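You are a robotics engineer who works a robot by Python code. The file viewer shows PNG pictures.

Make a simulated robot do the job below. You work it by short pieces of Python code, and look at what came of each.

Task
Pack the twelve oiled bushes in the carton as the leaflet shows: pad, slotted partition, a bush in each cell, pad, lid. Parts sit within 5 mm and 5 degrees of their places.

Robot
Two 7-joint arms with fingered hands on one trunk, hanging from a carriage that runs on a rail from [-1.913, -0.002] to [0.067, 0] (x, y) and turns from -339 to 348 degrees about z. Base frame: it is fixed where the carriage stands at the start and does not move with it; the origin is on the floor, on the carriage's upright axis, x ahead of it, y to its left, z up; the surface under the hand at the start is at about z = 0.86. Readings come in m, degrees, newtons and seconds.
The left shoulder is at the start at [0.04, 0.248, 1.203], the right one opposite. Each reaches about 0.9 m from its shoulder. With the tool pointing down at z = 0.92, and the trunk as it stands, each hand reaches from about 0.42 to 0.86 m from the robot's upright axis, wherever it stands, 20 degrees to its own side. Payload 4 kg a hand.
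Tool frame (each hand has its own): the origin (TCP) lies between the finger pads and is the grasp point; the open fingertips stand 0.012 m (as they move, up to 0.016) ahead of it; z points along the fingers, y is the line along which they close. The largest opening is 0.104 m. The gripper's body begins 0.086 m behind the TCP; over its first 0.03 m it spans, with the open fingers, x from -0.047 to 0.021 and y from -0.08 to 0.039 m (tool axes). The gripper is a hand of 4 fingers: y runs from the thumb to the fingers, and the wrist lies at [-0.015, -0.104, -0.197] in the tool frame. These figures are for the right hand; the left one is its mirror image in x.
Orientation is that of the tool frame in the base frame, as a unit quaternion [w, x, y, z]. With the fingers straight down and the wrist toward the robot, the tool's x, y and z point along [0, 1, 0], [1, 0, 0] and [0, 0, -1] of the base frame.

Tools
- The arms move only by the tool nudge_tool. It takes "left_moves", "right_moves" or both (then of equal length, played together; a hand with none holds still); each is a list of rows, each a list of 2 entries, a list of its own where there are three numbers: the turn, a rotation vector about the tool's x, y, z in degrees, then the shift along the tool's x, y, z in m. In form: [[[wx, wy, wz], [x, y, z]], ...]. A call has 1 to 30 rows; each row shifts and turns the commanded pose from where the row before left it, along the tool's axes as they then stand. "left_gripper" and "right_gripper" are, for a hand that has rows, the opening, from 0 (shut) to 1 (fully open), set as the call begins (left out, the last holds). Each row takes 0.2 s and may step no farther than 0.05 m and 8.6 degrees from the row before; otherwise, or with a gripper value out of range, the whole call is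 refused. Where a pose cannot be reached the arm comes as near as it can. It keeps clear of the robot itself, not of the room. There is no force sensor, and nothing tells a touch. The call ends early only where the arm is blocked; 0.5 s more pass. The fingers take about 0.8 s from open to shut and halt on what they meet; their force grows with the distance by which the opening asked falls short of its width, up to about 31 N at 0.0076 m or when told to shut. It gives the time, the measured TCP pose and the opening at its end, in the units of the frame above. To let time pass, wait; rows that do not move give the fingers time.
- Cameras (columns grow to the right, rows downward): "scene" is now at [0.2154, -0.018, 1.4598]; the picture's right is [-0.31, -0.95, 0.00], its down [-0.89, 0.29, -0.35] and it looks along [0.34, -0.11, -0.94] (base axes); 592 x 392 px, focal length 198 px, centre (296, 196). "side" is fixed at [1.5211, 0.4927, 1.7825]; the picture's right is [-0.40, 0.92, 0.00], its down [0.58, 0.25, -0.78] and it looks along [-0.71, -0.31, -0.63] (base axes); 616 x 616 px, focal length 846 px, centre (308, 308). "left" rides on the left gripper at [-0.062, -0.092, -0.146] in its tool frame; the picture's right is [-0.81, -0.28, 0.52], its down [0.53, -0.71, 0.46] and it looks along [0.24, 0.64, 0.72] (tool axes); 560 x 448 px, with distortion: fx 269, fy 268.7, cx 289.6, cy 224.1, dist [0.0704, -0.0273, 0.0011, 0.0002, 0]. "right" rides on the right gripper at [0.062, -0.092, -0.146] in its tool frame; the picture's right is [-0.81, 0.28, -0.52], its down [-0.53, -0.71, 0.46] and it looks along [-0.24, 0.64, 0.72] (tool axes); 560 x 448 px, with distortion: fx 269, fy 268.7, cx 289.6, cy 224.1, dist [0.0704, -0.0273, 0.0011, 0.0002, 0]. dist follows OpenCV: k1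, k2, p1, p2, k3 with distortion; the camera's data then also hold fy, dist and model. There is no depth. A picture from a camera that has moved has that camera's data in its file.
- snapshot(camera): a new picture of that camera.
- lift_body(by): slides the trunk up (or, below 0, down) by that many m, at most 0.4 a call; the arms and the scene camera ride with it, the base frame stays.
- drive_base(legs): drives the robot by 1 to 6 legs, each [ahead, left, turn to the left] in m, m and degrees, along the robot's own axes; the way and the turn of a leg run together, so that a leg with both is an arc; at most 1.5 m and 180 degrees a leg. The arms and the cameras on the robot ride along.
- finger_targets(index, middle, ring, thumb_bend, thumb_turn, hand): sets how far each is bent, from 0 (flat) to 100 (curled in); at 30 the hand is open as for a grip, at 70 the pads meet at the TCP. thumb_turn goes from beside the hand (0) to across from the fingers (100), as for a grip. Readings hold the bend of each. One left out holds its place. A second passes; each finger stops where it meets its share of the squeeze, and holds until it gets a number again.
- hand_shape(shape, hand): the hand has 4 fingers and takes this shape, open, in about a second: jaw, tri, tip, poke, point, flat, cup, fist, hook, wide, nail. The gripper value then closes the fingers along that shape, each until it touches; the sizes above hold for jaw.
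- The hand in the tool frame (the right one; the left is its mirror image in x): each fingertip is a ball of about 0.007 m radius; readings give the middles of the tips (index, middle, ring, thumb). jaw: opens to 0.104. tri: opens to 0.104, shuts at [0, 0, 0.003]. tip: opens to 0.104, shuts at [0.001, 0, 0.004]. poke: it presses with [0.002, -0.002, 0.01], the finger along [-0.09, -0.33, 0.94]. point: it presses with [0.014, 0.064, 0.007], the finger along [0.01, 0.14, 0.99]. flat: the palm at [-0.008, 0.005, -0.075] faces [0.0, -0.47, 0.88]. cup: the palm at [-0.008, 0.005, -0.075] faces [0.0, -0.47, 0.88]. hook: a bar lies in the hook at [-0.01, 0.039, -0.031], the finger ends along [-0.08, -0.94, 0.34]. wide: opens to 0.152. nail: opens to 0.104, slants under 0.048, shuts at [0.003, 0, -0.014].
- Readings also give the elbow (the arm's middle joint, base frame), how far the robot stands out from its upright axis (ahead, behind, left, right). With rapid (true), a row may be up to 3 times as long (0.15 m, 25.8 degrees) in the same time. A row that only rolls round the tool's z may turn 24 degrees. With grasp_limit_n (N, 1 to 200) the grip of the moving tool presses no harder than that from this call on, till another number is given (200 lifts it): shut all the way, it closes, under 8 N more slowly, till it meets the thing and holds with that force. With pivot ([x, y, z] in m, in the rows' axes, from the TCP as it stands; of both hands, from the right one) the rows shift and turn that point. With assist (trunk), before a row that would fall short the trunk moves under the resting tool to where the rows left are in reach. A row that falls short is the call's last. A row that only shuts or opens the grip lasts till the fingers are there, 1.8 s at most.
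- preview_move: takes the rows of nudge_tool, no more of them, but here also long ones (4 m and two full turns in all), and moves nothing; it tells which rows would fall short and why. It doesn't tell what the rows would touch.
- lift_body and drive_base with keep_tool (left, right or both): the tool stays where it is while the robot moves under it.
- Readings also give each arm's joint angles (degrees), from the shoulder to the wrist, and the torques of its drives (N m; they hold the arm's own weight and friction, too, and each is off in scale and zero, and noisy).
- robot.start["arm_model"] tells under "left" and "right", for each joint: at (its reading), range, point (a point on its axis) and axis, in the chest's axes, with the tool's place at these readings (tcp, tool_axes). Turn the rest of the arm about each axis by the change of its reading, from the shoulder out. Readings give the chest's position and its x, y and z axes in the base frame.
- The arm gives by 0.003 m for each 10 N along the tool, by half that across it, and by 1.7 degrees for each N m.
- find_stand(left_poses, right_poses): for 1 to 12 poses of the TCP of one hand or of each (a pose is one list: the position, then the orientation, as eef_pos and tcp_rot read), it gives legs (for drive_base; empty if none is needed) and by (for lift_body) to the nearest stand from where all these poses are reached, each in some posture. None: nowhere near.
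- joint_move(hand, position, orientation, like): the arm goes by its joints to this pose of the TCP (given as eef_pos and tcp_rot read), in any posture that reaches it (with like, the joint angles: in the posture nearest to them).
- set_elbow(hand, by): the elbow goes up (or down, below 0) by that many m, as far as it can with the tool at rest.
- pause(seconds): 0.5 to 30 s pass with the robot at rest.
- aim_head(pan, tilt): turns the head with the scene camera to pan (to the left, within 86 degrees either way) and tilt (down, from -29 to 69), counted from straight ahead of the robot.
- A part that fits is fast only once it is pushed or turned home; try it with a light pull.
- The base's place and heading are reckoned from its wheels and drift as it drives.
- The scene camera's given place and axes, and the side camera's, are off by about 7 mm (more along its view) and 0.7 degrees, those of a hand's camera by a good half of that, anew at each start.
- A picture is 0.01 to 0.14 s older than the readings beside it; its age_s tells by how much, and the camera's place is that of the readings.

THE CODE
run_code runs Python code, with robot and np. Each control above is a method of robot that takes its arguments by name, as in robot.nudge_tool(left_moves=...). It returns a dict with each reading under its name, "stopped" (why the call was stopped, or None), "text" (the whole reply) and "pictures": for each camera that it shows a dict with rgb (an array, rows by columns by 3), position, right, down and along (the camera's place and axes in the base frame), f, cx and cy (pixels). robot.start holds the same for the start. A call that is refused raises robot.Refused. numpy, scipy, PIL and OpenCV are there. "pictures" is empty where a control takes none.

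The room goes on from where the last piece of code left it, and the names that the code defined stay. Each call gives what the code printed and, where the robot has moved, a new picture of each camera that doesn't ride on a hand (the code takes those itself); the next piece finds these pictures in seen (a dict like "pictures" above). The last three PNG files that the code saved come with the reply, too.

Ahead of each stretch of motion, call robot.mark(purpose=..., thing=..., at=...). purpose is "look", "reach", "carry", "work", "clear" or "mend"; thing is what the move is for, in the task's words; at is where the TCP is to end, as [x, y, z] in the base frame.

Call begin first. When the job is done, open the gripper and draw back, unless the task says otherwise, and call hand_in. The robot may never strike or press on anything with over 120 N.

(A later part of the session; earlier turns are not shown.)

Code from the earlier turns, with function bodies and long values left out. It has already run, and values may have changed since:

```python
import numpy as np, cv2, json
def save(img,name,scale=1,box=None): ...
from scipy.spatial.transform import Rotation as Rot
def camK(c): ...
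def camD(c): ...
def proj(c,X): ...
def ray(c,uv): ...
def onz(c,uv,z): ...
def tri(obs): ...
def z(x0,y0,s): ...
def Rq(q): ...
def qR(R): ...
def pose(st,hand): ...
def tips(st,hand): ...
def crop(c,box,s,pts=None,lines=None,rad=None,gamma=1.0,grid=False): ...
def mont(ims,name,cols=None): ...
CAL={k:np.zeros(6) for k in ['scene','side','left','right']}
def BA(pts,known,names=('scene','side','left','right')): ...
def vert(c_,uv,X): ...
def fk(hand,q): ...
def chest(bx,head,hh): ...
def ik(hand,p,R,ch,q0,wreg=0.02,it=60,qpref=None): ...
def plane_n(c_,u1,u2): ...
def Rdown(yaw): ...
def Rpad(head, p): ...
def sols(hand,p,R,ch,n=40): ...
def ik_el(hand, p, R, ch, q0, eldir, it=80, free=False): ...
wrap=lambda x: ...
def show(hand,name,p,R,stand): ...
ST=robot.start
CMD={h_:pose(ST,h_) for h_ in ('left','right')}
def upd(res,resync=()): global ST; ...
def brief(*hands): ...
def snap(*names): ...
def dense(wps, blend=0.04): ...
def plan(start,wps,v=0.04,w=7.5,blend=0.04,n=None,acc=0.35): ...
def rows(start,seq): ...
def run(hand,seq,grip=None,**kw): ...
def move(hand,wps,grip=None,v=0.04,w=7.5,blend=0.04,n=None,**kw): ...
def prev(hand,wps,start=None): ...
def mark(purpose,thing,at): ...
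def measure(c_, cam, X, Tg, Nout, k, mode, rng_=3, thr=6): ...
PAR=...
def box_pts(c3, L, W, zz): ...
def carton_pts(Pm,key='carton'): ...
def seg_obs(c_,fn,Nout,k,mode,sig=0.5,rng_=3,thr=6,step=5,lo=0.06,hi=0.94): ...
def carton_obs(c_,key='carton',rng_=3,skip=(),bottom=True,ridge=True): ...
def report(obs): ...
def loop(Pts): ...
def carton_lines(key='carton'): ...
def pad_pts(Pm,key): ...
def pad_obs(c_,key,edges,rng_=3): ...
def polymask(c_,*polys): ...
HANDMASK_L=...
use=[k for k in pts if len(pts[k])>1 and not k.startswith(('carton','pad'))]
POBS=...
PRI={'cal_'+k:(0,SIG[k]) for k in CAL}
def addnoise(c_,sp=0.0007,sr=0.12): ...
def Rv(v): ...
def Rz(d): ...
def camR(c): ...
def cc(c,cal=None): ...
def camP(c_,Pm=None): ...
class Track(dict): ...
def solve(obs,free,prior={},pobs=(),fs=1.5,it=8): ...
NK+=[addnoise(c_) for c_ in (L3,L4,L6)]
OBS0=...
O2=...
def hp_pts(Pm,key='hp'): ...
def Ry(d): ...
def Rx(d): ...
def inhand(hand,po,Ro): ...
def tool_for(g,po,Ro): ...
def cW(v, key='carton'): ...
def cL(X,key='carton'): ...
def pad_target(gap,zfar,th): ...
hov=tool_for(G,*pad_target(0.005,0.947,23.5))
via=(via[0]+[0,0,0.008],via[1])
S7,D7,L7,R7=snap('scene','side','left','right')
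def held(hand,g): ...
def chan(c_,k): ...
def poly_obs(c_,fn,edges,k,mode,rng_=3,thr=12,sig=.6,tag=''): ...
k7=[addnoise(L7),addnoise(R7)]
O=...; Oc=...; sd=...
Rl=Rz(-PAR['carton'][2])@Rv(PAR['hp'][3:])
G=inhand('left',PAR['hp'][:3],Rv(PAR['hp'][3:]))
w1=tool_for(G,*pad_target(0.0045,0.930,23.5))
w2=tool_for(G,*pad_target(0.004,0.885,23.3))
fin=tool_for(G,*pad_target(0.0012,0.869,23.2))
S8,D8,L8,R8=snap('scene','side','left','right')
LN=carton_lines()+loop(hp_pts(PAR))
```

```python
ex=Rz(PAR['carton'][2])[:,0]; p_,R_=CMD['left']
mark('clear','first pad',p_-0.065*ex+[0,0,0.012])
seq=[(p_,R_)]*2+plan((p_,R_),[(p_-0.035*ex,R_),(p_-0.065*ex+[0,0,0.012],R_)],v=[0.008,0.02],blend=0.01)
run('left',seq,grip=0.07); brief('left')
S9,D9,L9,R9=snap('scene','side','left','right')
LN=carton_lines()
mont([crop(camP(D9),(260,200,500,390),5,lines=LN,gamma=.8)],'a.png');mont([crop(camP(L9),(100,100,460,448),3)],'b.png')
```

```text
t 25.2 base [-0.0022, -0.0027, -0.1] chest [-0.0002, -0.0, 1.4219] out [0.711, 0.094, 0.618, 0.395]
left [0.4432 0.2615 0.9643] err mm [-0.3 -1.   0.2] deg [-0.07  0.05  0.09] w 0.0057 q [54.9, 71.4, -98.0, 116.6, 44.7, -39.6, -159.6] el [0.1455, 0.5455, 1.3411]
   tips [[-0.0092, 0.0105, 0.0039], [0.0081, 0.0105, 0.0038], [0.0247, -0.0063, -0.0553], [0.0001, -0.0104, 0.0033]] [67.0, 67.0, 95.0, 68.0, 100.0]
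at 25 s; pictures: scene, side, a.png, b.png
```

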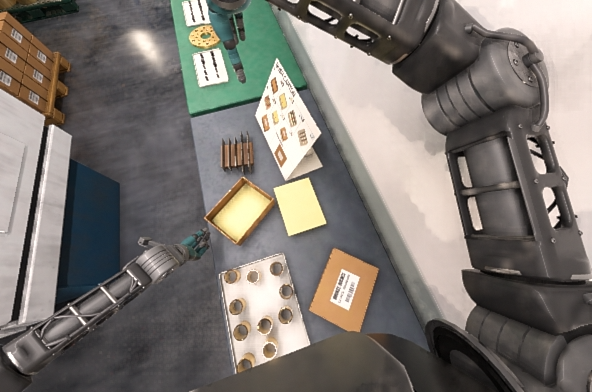

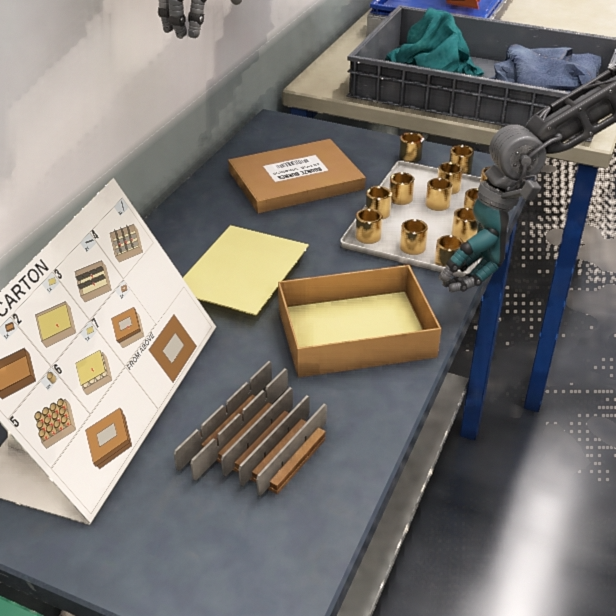

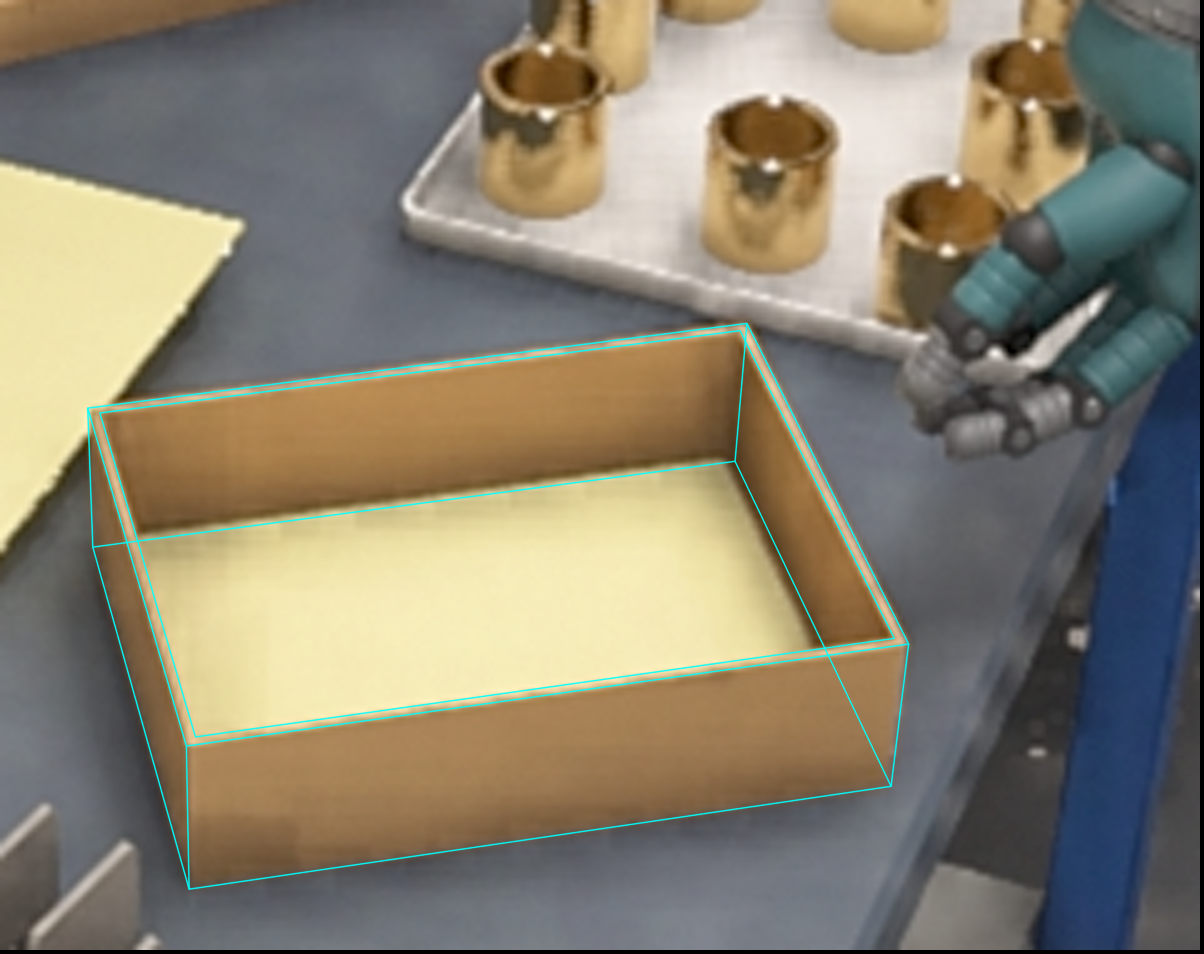

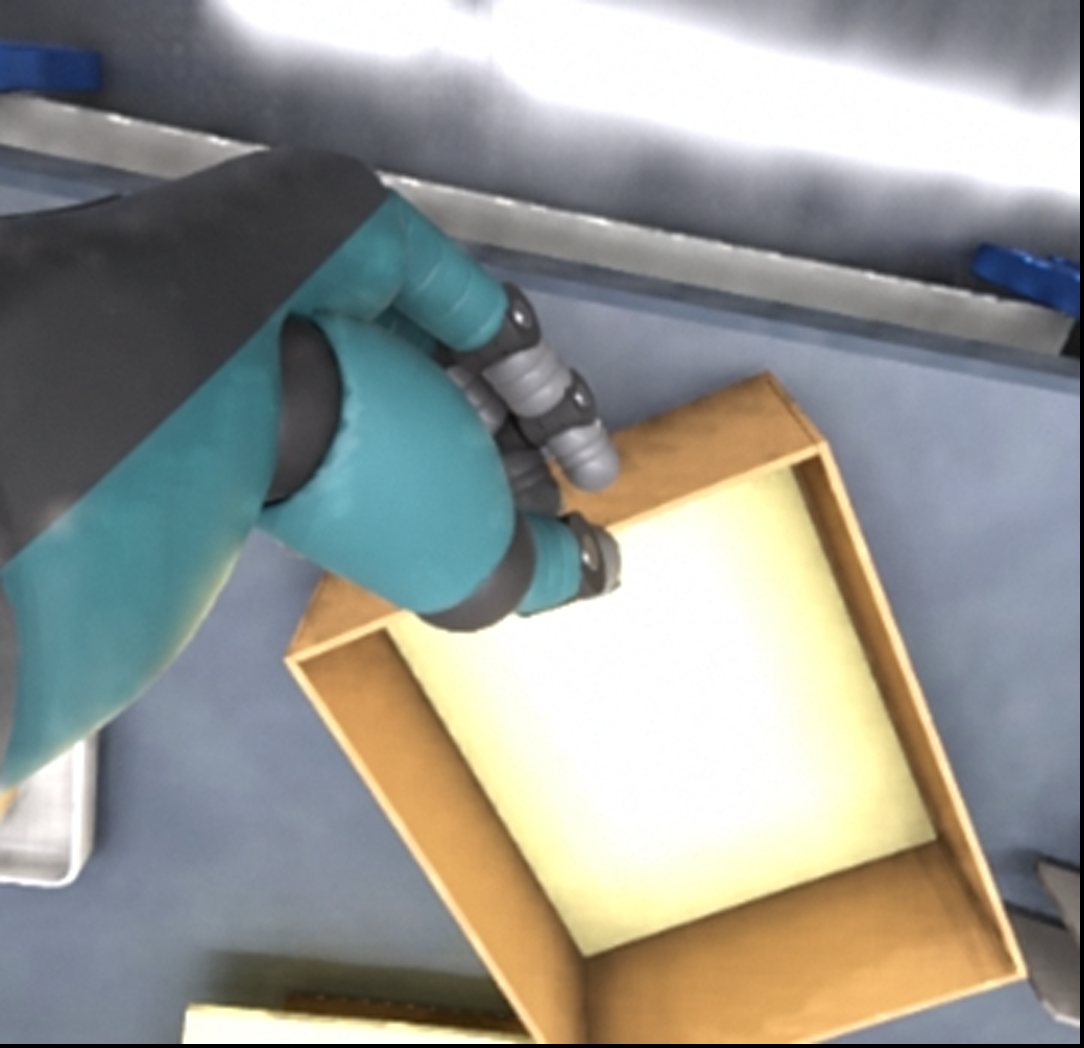

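```python
for n_ in 'S8 D8 L8 R8 S9 D9 L9 R9'.split(): globals()[n_]['id']=n_
polymask(L9,HANDMASK_L); polymask(L8,HANDMASK_L,[(140,305),(372,222),(385,270),(400,350),(272,398)])
PAR['padc']=np.array([0,0,0,0.8685])
def padc_pts(Pm):
    c3=Pm['carton']; d=Pm['padc']; return box_pts([0,0,d[2]],*Pm['pdim'],d[3])@Rz(c3[2]).T+Rz(c3[2])@[d[0],d[1],0]+[c3[0],c3[1],0]
PRI['padc']=(np.array([0,0,0,.8685]),np.array([.001,.001,.3,.003]))
NK+=[addnoise(L8),addnoise(L9),addnoise(L7)]
OBS1=OBS0+O2+[o_ for o_ in Oc if o_['c'] is L7]
for rg in (3,2):
    O3=carton_obs(L9,rng_=rg)+carton_obs(L8,rng_=rg)+poly_obs(L9,padc_pts,[0,2,3],'gr',1,rg,sig=1,tag='padc')+poly_obs(D9,padc_pts,[1,2],'gr',1,rg,sig=1,tag='padc')+poly_obs(R9,padc_pts,[0,3],'gr',1,rg,sig=1,tag='padc')+pad_obs(D9,'pad2',[0,1,2,3],rg)+pad_obs(S9,'pad2',[0,1,2,3],rg)
    sd=solve(OBS1+O3,['cal_'+k for k in CAL]+['carton','cdim','zt','pad1','pad2','pdim','padc']+NK+['X_'+k for k in use],PRI,POBS)
for k in ['carton','cdim','zt','pad1','pad2','pdim','padc']: print(k,PAR[k],sd[k])
for k in CAL: print(k,CAL[k][:3]*1000,np.degrees(CAL[k][3:]),sd['cal_'+k][:3]*1000)
for k in NK: print(PAR[k][:3]*1000,np.degrees(PAR[k][3:]))
report(O3)
for k in use:
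    if k[0] in 'LSb': print(k,PAR['X_'+k])
for stand in [(0.067,62,.22)]:
    show('right','L1pick-100',[.787,.037,.905],Rdown(-100.3),stand)
    show('right','mid-120',[.65,.09,.98],Rdown(-122),stand)
    show('right','Lplace-144',[.51,.13,.905],Rdown(-144.3),stand)
    show('right','mid-30',[.65,.09,.98],Rdown(-32),stand)
    show('right','Lplace36',[.51,.13,.905],Rdown(35.7),stand)
    show('right','Splace-54',[.51,.13,.905],Rdown(-54.3),stand)
```

```text
carton [  0.5127   0.1308 -54.3919] [0.0004 0.0003 0.0953]
cdim [0.2315 0.1748 0.0604 0.0035] [0.0003 0.0003 0.0003 0.0002]
zt [0.8627] [0.0006]
pad1 [ 0.4353 -0.1086 -0.0762  0.8945] [0.0006 0.0004 0.1307 0.0006]
pad2 [ 0.459  -0.1085  0.1434  0.8922] [0.0007 0.0006 0.1782 0.0005]
pdim [0.2216 0.1647] [0.0006 0.0003]
padc [ 0.0007 -0.001  -0.0534  0.8677] [0.0005 0.0004 0.2163 0.0007]
scene [  4.4228   2.4324 -16.7218] [-0.2631  0.3071 -0.0549] [1.9308 1.9201 1.1277]
side [ 5.626  -2.4804 -9.3581] [0.2475 0.6146 0.1013] [2.407  2.1298 1.8577]
left [ 1.6434  2.8061 -7.7921] [-0.2383  0.1517  0.1209] [0.5908 0.4225 0.649 ]
right [ 2.7071 -3.7768 -5.5725] [ 0.072  -0.0108  0.277 ] [1.2646 1.1867 1.1583]
[0.1333 0.1962 0.0129] [-0.0078 -0.0088  0.0076]
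[-0.0783  0.1055  0.1773] [ 0.0171 -0.0291  0.0474]
[-0.091  -0.1977  0.7381] [ 0.0516 -0.028   0.1093]
[0.2592 0.0091 0.0777] [-0.0091 -0.0523 -0.0636]
[-0.3797 -0.0595  0.0261] [-0.0283  0.1305  0.0836]
[0.1265 0.0016 0.1889] [ 0.0015 -0.0311  0.0037]
[-0.0471 -0.0796 -0.1071] [-0.0107  0.0108 -0.002 ]
[-0.2271  0.3819 -0.0472] [-0.0005  0.0372 -0.0088]
[0.0224 0.5429 0.3089] [ 0.0974 -0.0458  0.007 ]
[0.5654 0.4029 0.2617] [0.0018 0.0527 0.0125]
[-0.4659 -0.26    0.3108] [-0.0728  0.0333 -0.0575]
[-0.6576 -0.2865 -1.1742] [ 0.1124  0.0912 -0.0162]
[0.7784 0.036  0.1976] [ 0.0185 -0.0987  0.0371]
L9 carton top0 38 med -0.14 mad 0.08
L9 carton ridge0 37 med -0.07 mad 0.14
L9 carton bot1 9 med 0.31 mad 0.02
L9 carton ridge1 11 med -0.08 mad 0.10
L9 carton top2 28 med -0.05 mad 0.05
L9 carton ridge2 29 med -0.16 mad 0.03
L9 carton top3 10 med 0.01 mad 0.05
L9 carton ridge3 11 med 0.10 mad 0.02
L8 carton top0 34 med -0.04 mad 0.05
L8 carton ridge0 31 med 0.01 mad 0.10
L8 carton bot1 10 med 0.35 mad 0.11
L8 carton ridge1 10 med -0.11 mad 0.27
L8 carton top2 24 med 0.02 mad 0.14
L8 carton ridge2 22 med 0.01 mad 0.15
L8 carton top3 31 med 0.06 mad 0.09
L8 carton ridge3 31 med 0.00 mad 0.04
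L9 padc0 28 med 0.34 mad 0.12
L9 padc2 22 med 0.31 mad 0.03
L9 padc3 24 med -0.15 mad 0.06
D9 padc1 9 med 0.10 mad 0.08
D9 padc2 24 med -0.14 mad 0.06
R9 padc0 22 med 0.14 mad 0.06
R9 padc3 19 med 0.04 mad 0.08
D9 pad20 17 med -0.04 mad 0.15
D9 pad21 16 med 0.00 mad 0.06
D9 pad22 15 med -0.11 mad 0.15
D9 pad23 12 med -0.20 mad 0.09
S9 pad20 10 med -0.01 mad 0.10
S9 pad21 8 med -0.04 mad 0.07
S9 pad22 9 med -0.09 mad 0.09
S9 pad23 7 med -0.22 mad 0.10
b1 [0.2432 0.0502 0.915 ]
b2 [0.2439 0.1407 0.9151]
b3 [0.2689 0.2169 0.9145]
b4 [0.1587 0.0388 0.9143]
b5 [0.1669 0.2183 0.915 ]
b6 [0.0882 0.0625 0.9151]
b7 [0.0789 0.1384 0.9149]
b8 [0.0882 0.2178 0.9153]
L1far [0.8944 0.0159 0.9121]
L1near [0.6806 0.0539 0.9108]
L2far [0.8989 0.0455 0.911 ]
L2near [0.686  0.0837 0.9113]
S1far [0.8767 0.0799 0.9112]
S1near [0.7204 0.1081 0.9115]
S2far [0.8815 0.1096 0.9116]
S2near [0.7261 0.1379 0.9118]
S3far [0.8868 0.139  0.9115]
S3near [0.7316 0.1673 0.9116]
L1s1 [0.844  0.0248 0.9116]
L1s2 [0.7879 0.0349 0.9117]
L1s3 [0.733  0.045  0.9117]
L2s1 [0.8487 0.0546 0.9114]
L2s2 [0.7934 0.0647 0.9119]
L2s3 [0.7372 0.0745 0.9109]
L1pick-100 (0.067, 62, 0.22)
    [  18   31   10   57    0 -111  135] [ 0.51 -0.06  1.17]
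    [ 37  59 -61  57  64 -95 160] [ 0.6  -0.09  1.28]
    [  75   57 -129   57  101  -77  162] [ 0.62 -0.04  1.35]
mid-120 (0.067, 62, 0.22)
    [  13   54  -23   87   66 -114 -163] [ 0.57 -0.14  1.24] ERR0.032
    [  30   66  -50   87   82 -107 -159] [ 0.6  -0.13  1.3 ]
    [  99   61 -145   87  114  -79 -163] [ 0.63 -0.05  1.43]
Lplace-144 (0.067, 62, 0.22)
    [   2   33  -13   92   57 -114 -137] [ 0.47 -0.13  1.15] ERR0.006
    [  30   59  -63   92   90  -87 -128] [ 0.59 -0.11  1.26]
    [  81   55 -132   92  119  -62 -135] [ 0.62 -0.02  1.37]
mid-30 (0.067, 62, 0.22)
    [ -15   26    6  116  -11 -105   91] [ 0.41 -0.19  1.13]
    [  5  72 -38 116  31 -97 136] [ 0.59 -0.19  1.31]
    [  97   72 -142  116   48  -82  154] [ 0.63 -0.12  1.41]
Lplace36 (0.067, 62, 0.22)
    [-35  37  -9 124 -10 -60  65] [ 0.42 -0.28  1.19]
    [  3  71 -61 124  -6 -66 106] [ 0.58 -0.2   1.29]
    [  63   70 -126  124   -3  -67  126] [ 0.62 -0.12  1.34]
Splace-54 (0.067, 62, 0.22)
    [  -5   29  -25  108    1 -114  140] [ 0.44 -0.15  1.13] ERR0.039
    [  28   52  -70  107   41 -108  172] [ 0.57 -0.09  1.23]
    [  74   48 -126  107   65  -87 -172] [0.61 0.01 1.34]
at 25 s; pictures: none, as the robot has not moved
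```

```python
def Rstrip(yaw,pitch=6,tilt=0):
    # tool y along yaw; pitch: fingers lean out toward +y (wrist toward thumb); tilt: wrist toward tool -x
    return Rdown(yaw)@Ry(tilt)@Rx(-pitch)
R_=Rstrip(-100.3,6,10); print(R_[:,2],R_[:,1])
qr=np.array(ST['right_joint angles'])
for f_ in np.linspace(0,1,6):
    qr,e,J=ik('right',*CMD['right'],chest(0.067*f_,-28*f_,.22),qr); print(np.round(qr),round(e,4),np.round(J[2],3),np.round(J[3],3))
for stand in [(0.067,-28,.08)]:
    show('left','L1',[.771,.038,.905],Rstrip(-100.3,6,0),stand)
    show('left','S3',[.809,.153,.905],Rstrip(-100.3,6,6),stand)
    show('left','Lplace',[.48,.13,.905],Rstrip(-144.4),stand)
    for xc in (-.057,0,.057): show('left','Splace',cW([xc,0,.905]),Rstrip(-54.4,6,3),stand)
```

```text
[ 0.1512 -0.1337 -0.9794] [-0.1957 -0.9752  0.1029]
[ 102.   18.  -76.   77. -114.   90. -123.] 0.0 [ 0.131 -0.278  1.442] [ 0.35  -0.319  1.496]
[ 102.   11.  -76.   74. -114.   89. -125.] 0.0 [ 0.12  -0.278  1.443] [ 0.34  -0.313  1.498]
[ 102.    4.  -75.   71. -114.   87. -126.] 0.0 [ 0.109 -0.277  1.444] [ 0.33  -0.306  1.5  ]
[ 103.   -2.  -75.   68. -113.   86. -128.] 0.0 [ 0.099 -0.273  1.445] [ 0.319 -0.299  1.502]
[ 103.   -8.  -75.   65. -112.   84. -130.] 0.0001 [ 0.088 -0.267  1.446] [ 0.308 -0.291  1.505]
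[ 105.  -14.  -75.   62. -110.   82. -131.] 0.0001 [ 0.077 -0.26   1.448] [ 0.297 -0.282  1.51 ]
L1 (0.067, -28, 0.08)
    [ 37  29  -5  58  69 -91 -81] [0.47 0.25 1.08]
    [ 56  51 -63  58 116 -67 -82] [0.5  0.31 1.17]
    [  91   48 -131   58  168  -54 -101] [0.53 0.29 1.27]
S3 (0.067, -28, 0.08)
    [ 39  35   4  48  67 -94 -97] [0.47 0.28 1.1 ]
    [ 54  56 -59  48 120 -72 -99] [0.49 0.34 1.18]
    [  89   54 -133   48  172  -62 -116] [0.52 0.32 1.26]
Lplace (0.067, -28, 0.08)
    [  -9   35    9  114   83 -114  -93] [0.3  0.38 1.02]
    [ -3  74 -19 114 109 -78 -97] [0.38 0.46 1.18]
    [  83   83 -114  114  123  -64 -104] [0.43 0.45 1.26]
Splace (0.067, -28, 0.08)
    [ 119  146 -146  141   58  -45  -25] [0.12 0.47 1.14] ERR0.015
    [  58  112 -110  141    3  -15   58] [0.29 0.52 1.32]
    [ -4 115 -58 141 -47 -25 122] [0.38 0.46 1.39]
Splace (0.067, -28, 0.08)
    [ 133  145 -146  140   49  -53  -17] [0.16 0.46 1.09] ERR0.102
    [  61  102 -106  138   14  -22   54] [0.34 0.5  1.29]
    [-19 111 -35 138 -26 -25 107] [0.41 0.45 1.37]
Splace (0.067, -28, 0.08)
    [ 26  92 -66 134  20 -28  54] [0.39 0.48 1.27]
    [ 14  92 -54 134  19 -28  55] [0.39 0.48 1.27]
    [-33 100 -10 134   7 -26  73] [0.42 0.46 1.31]
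at 25 s; pictures: none, as the robot has not moved
```

```python
PSI=-29; BX=0.067
def tochest(p,R,stand):
    cp,cR=chest(*stand); return cR.T@(p-cp),cR.T@R
def fromchest(p,R,stand):
    cp,cR=chest(*stand); return cp+cR@p,cR@R
pf,Rf=np.array([0.765,0.05,0.99]),Rstrip(-100.3,6,4)
p1,R1_=fromchest(*tochest(pf,Rf,(BX,PSI,.16)),(0,0,.22)); print(p1)
qa=np.array(ST['left_joint angles']); qb,e,J=ik_el('left',p1,R1_,chest(0,0,.22),[56,51,-63,58,116,-67,-82],(0,1,0)); print(qb,e)
wp=[]
for t in (.25,.5,.75):
    p_,R_=fromchest(*fk('left',qa+t*(qb-qa))[:2],(0,0,.22)); print(p_,R_[:,1],R_[:,2])
    wp.append((CMD['left'][0]+t*(p1-CMD['left'][0])+[0,0,0.03*np.sin(np.pi*t)],R_))
wp.append((p1,R1_))
print(prev('left',wp)); seq=plan(CMD['left'],wp,v=.045,blend=.2); print(len(seq))
```

```text
[0.5862 0.3821 1.05  ]
[ 69.277   59.9193 -89.2389  67.0428 133.0594 -54.9117 -87.678 ] 1.5872219642847965e-16
[0.4857 0.3329 0.95  ] [-0.6471 -0.0594 -0.7601] [ 0.756  -0.1789 -0.6296]
[0.5145 0.3768 0.9569] [-0.5802 -0.6009 -0.5498] [ 0.6154  0.1188 -0.7792]
[0.5438 0.3894 0.988 ] [-0.1886 -0.9519 -0.2414] [ 0.3361  0.1684 -0.9267]
every row is in reach
left fingertips at the last pose, as now bent (base frame): [[0.581, 0.369, 1.046], [0.597, 0.375, 1.047], [0.602, 0.401, 1.105], [0.582, 0.393, 1.045]]
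24
at 25 s; pictures: scene, side
```

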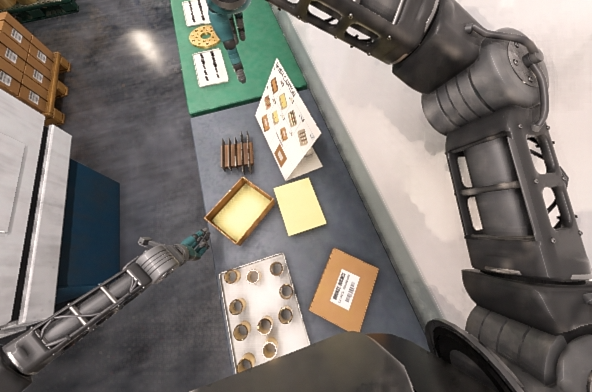

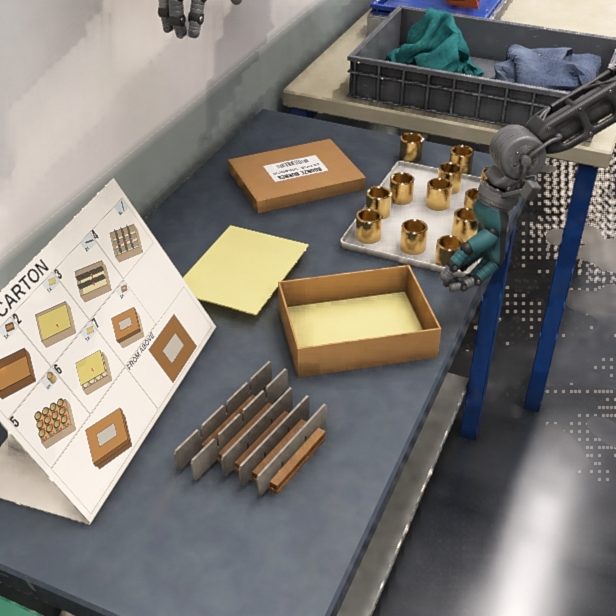

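```python
mark('reach','first long partition strip',pf)
run('left',seq,grip=0.13); brief('left')
SA,DA,LA=snap('scene','side','left')
res=upd(robot.drive_base(legs=[[BX,0,PSI]],keep_tool='right')); print(res['text'])
```

```text
t 30.3 base [-0.0022, -0.0027, -0.1] chest [-0.0005, -0.0003, 1.4253] out [0.711, 0.094, 0.585, 0.395]
left [0.5858 0.3826 1.049 ] err mm [-0.4  0.5 -1. ] deg [0.41 0.29 0.08] w 0.0113 q [58.3, 59.0, -72.1, 67.1, 122.5, -58.8, -83.7] el [0.2088, 0.5096, 1.3285]
   tips [[-0.009, 0.0123, 0.0043], [0.0082, 0.013, 0.004], [0.0247, -0.0063, -0.0553], [-0.0003, -0.015, 0.0033]] [65.0, 65.0, 95.0, 66.0, 100.0]
time: 35.3
left_eef_pos: [0.7624, 0.0479, 1.0489]
left_tcp_rot: [0.052, 0.994, -0.093, 0.029]
left_gripper_width: 0.0113
left_shape: tri
left_bend: [65.0, 65.0, 95.0, 66.0, 100.0]
left_fingertips: [[-0.009, 0.0123, 0.0043], [0.0082, 0.013, 0.004], [0.0247, -0.0063, -0.0553], [-0.0003, -0.015, 0.0033]]
left_joint angles: [59.9, 59.3, -74.5, 67.3, 123.8, -58.2, -84.1]
left_joint torques: [14.7, 5.89, 8.0, 0.53, 0.81, -0.02, 0.03]
left_elbow: [0.4974, 0.3449, 1.3318]
right_eef_pos: [0.6367, -0.0291, 1.4189]
right_tcp_rot: [0.0, 0.711, 0.704, -0.001]
right_gripper_width: 0.1036
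right_shape: jaw
right_bend: [30.0, 30.0, 30.0, 30.0, 97.0]
right_fingertips: [[0.0057, 0.0581, 0.003], [-0.0104, 0.0595, 0.0032], [-0.0281, 0.0599, 0.0001], [0.0003, -0.0593, 0.0011]]
right_joint angles: [105.3, -15.8, -75.0, 59.5, -110.0, 81.7, -132.4]
right_joint torques: [18.27, 3.49, 6.75, -0.61, -0.44, -0.33, 0.16]
right_elbow: [0.2864, -0.278, 1.5129]
trunk travel left (down, up): [-0.546, 0.217]
robot x, y, heading: [0.063, -0.0021, -29.3]
stands out: [0.63, 0.094, 0.585, 0.318]
chest position: [0.0645, -0.0003, 1.4241]
chest axes: [[0.8726, -0.4885, 0.0], [0.4885, 0.8726, 0.0001], [0.0, -0.0001, 1.0]]
head pan, tilt: [-18.0, 69.2]
at 35 s; pictures: scene, side
```

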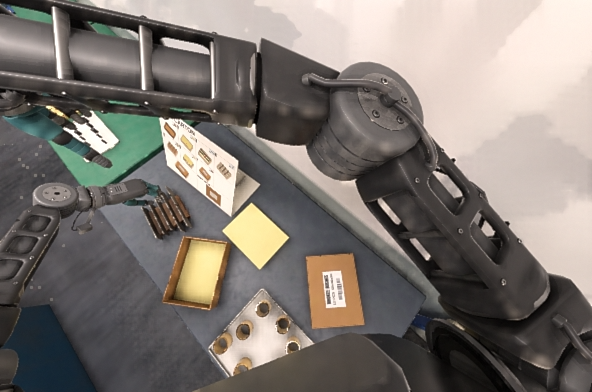

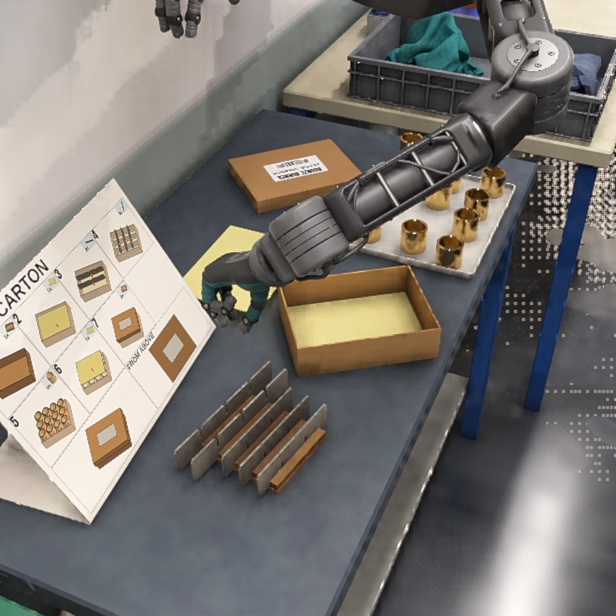

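```python
SB,DB,LB,RB=snap('scene','side','left','right')
res=upd(robot.lift_body(by=-0.06),('left','right')); brief('left','right')
SC,DC,LC,RC=snap('scene','side','left','right')
for n_ in 'SA DA LA SB DB LB RB SC DC LC RC'.split(): globals()[n_]['id']=n_
PAR['sdim']=np.array([0.222,0.165,0.045,0.004,0.057])  # long, short, height, thickness, pitch
for n in ['L1','L2','S1','S2','S3']:
    A_,B_=PAR['X_'+n+'far'],PAR['X_'+n+'near']; d=A_-B_; m=(A_+B_)/2
    PAR['s'+n]=np.array([m[0],m[1],0.9115,np.degrees(np.arctan2(d[1],d[0])),0,0.])  # top centre, yaw, pitch, roll (deg)
def sR(d): return Rz(d[3])@Ry(d[4])@Rx(d[5])
def sX(Pm,n,loc):
    d=Pm['s'+n]; return np.array(loc,float)@sR(d).T+d[:3]
def slen(Pm,n): return Pm['sdim'][0 if n[0]=='L' else 1]
def strip_lines(n):
    L=slen(PAR,n)/2; Hh,t,pt=PAR['sdim'][2:]; t/=2; out=[]
    for y in (-t,t): out+=loop(sX(PAR,n,[[L,y,0],[-L,y,0],[-L,y,-Hh],[L,y,-Hh]]))
    for x in ((-pt,0,pt) if n[0]=='L' else (-pt/2,pt/2)):
        out.append(tuple(sX(PAR,n,[[x,0,0 if n[0]=='L' else -Hh],[x,0,-Hh/2]])))
    return out
LN=carton_lines()+sum([strip_lines(n) for n in ['L1','L2','S1','S2','S3']],[])
mont([crop(camP(LC),(0,0,560,448),2,lines=LN)],'a.png'); mont([crop(camP(LC),(130,130,480,448),4)],'b.png'); mont([crop(camP(RC),(0,150,280,448),4,lines=LN)],'c.png')
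```

```text
t 36.6 base [0.0631, -0.0021, -29.3] chest [0.0633, -0.0005, 1.3655] out [0.63, 0.094, 0.585, 0.318]
left [0.763  0.0473 0.99  ] err mm [0. 0. 0.] deg [0. 0. 0.] w 0.0113 q [59.9, 59.4, -74.3, 67.3, 123.7, -58.3, -84.0] el [0.4962, 0.3441, 1.2753]
   tips [[-0.009, 0.0123, 0.0043], [0.0082, 0.013, 0.004], [0.0247, -0.0063, -0.0553], [-0.0003, -0.015, 0.0033]] [65.0, 65.0, 95.0, 66.0, 100.0]
right [ 0.6364 -0.0297  1.3594] err mm [0. 0. 0.] deg [0. 0. 0.] w 0.1036 q [105.4, -15.9, -75.0, 59.4, -109.9, 81.6, -132.5] el [0.2877, -0.2746, 1.4514]
   tips [[0.0057, 0.0581, 0.003], [-0.0104, 0.0595, 0.0032], [-0.0281, 0.0599, 0.0001], [0.0003, -0.0593, 0.0011]] [30.0, 30.0, 30.0, 30.0, 97.0]
at 37 s; pictures: scene, side, a.png, b.png, c.png
```

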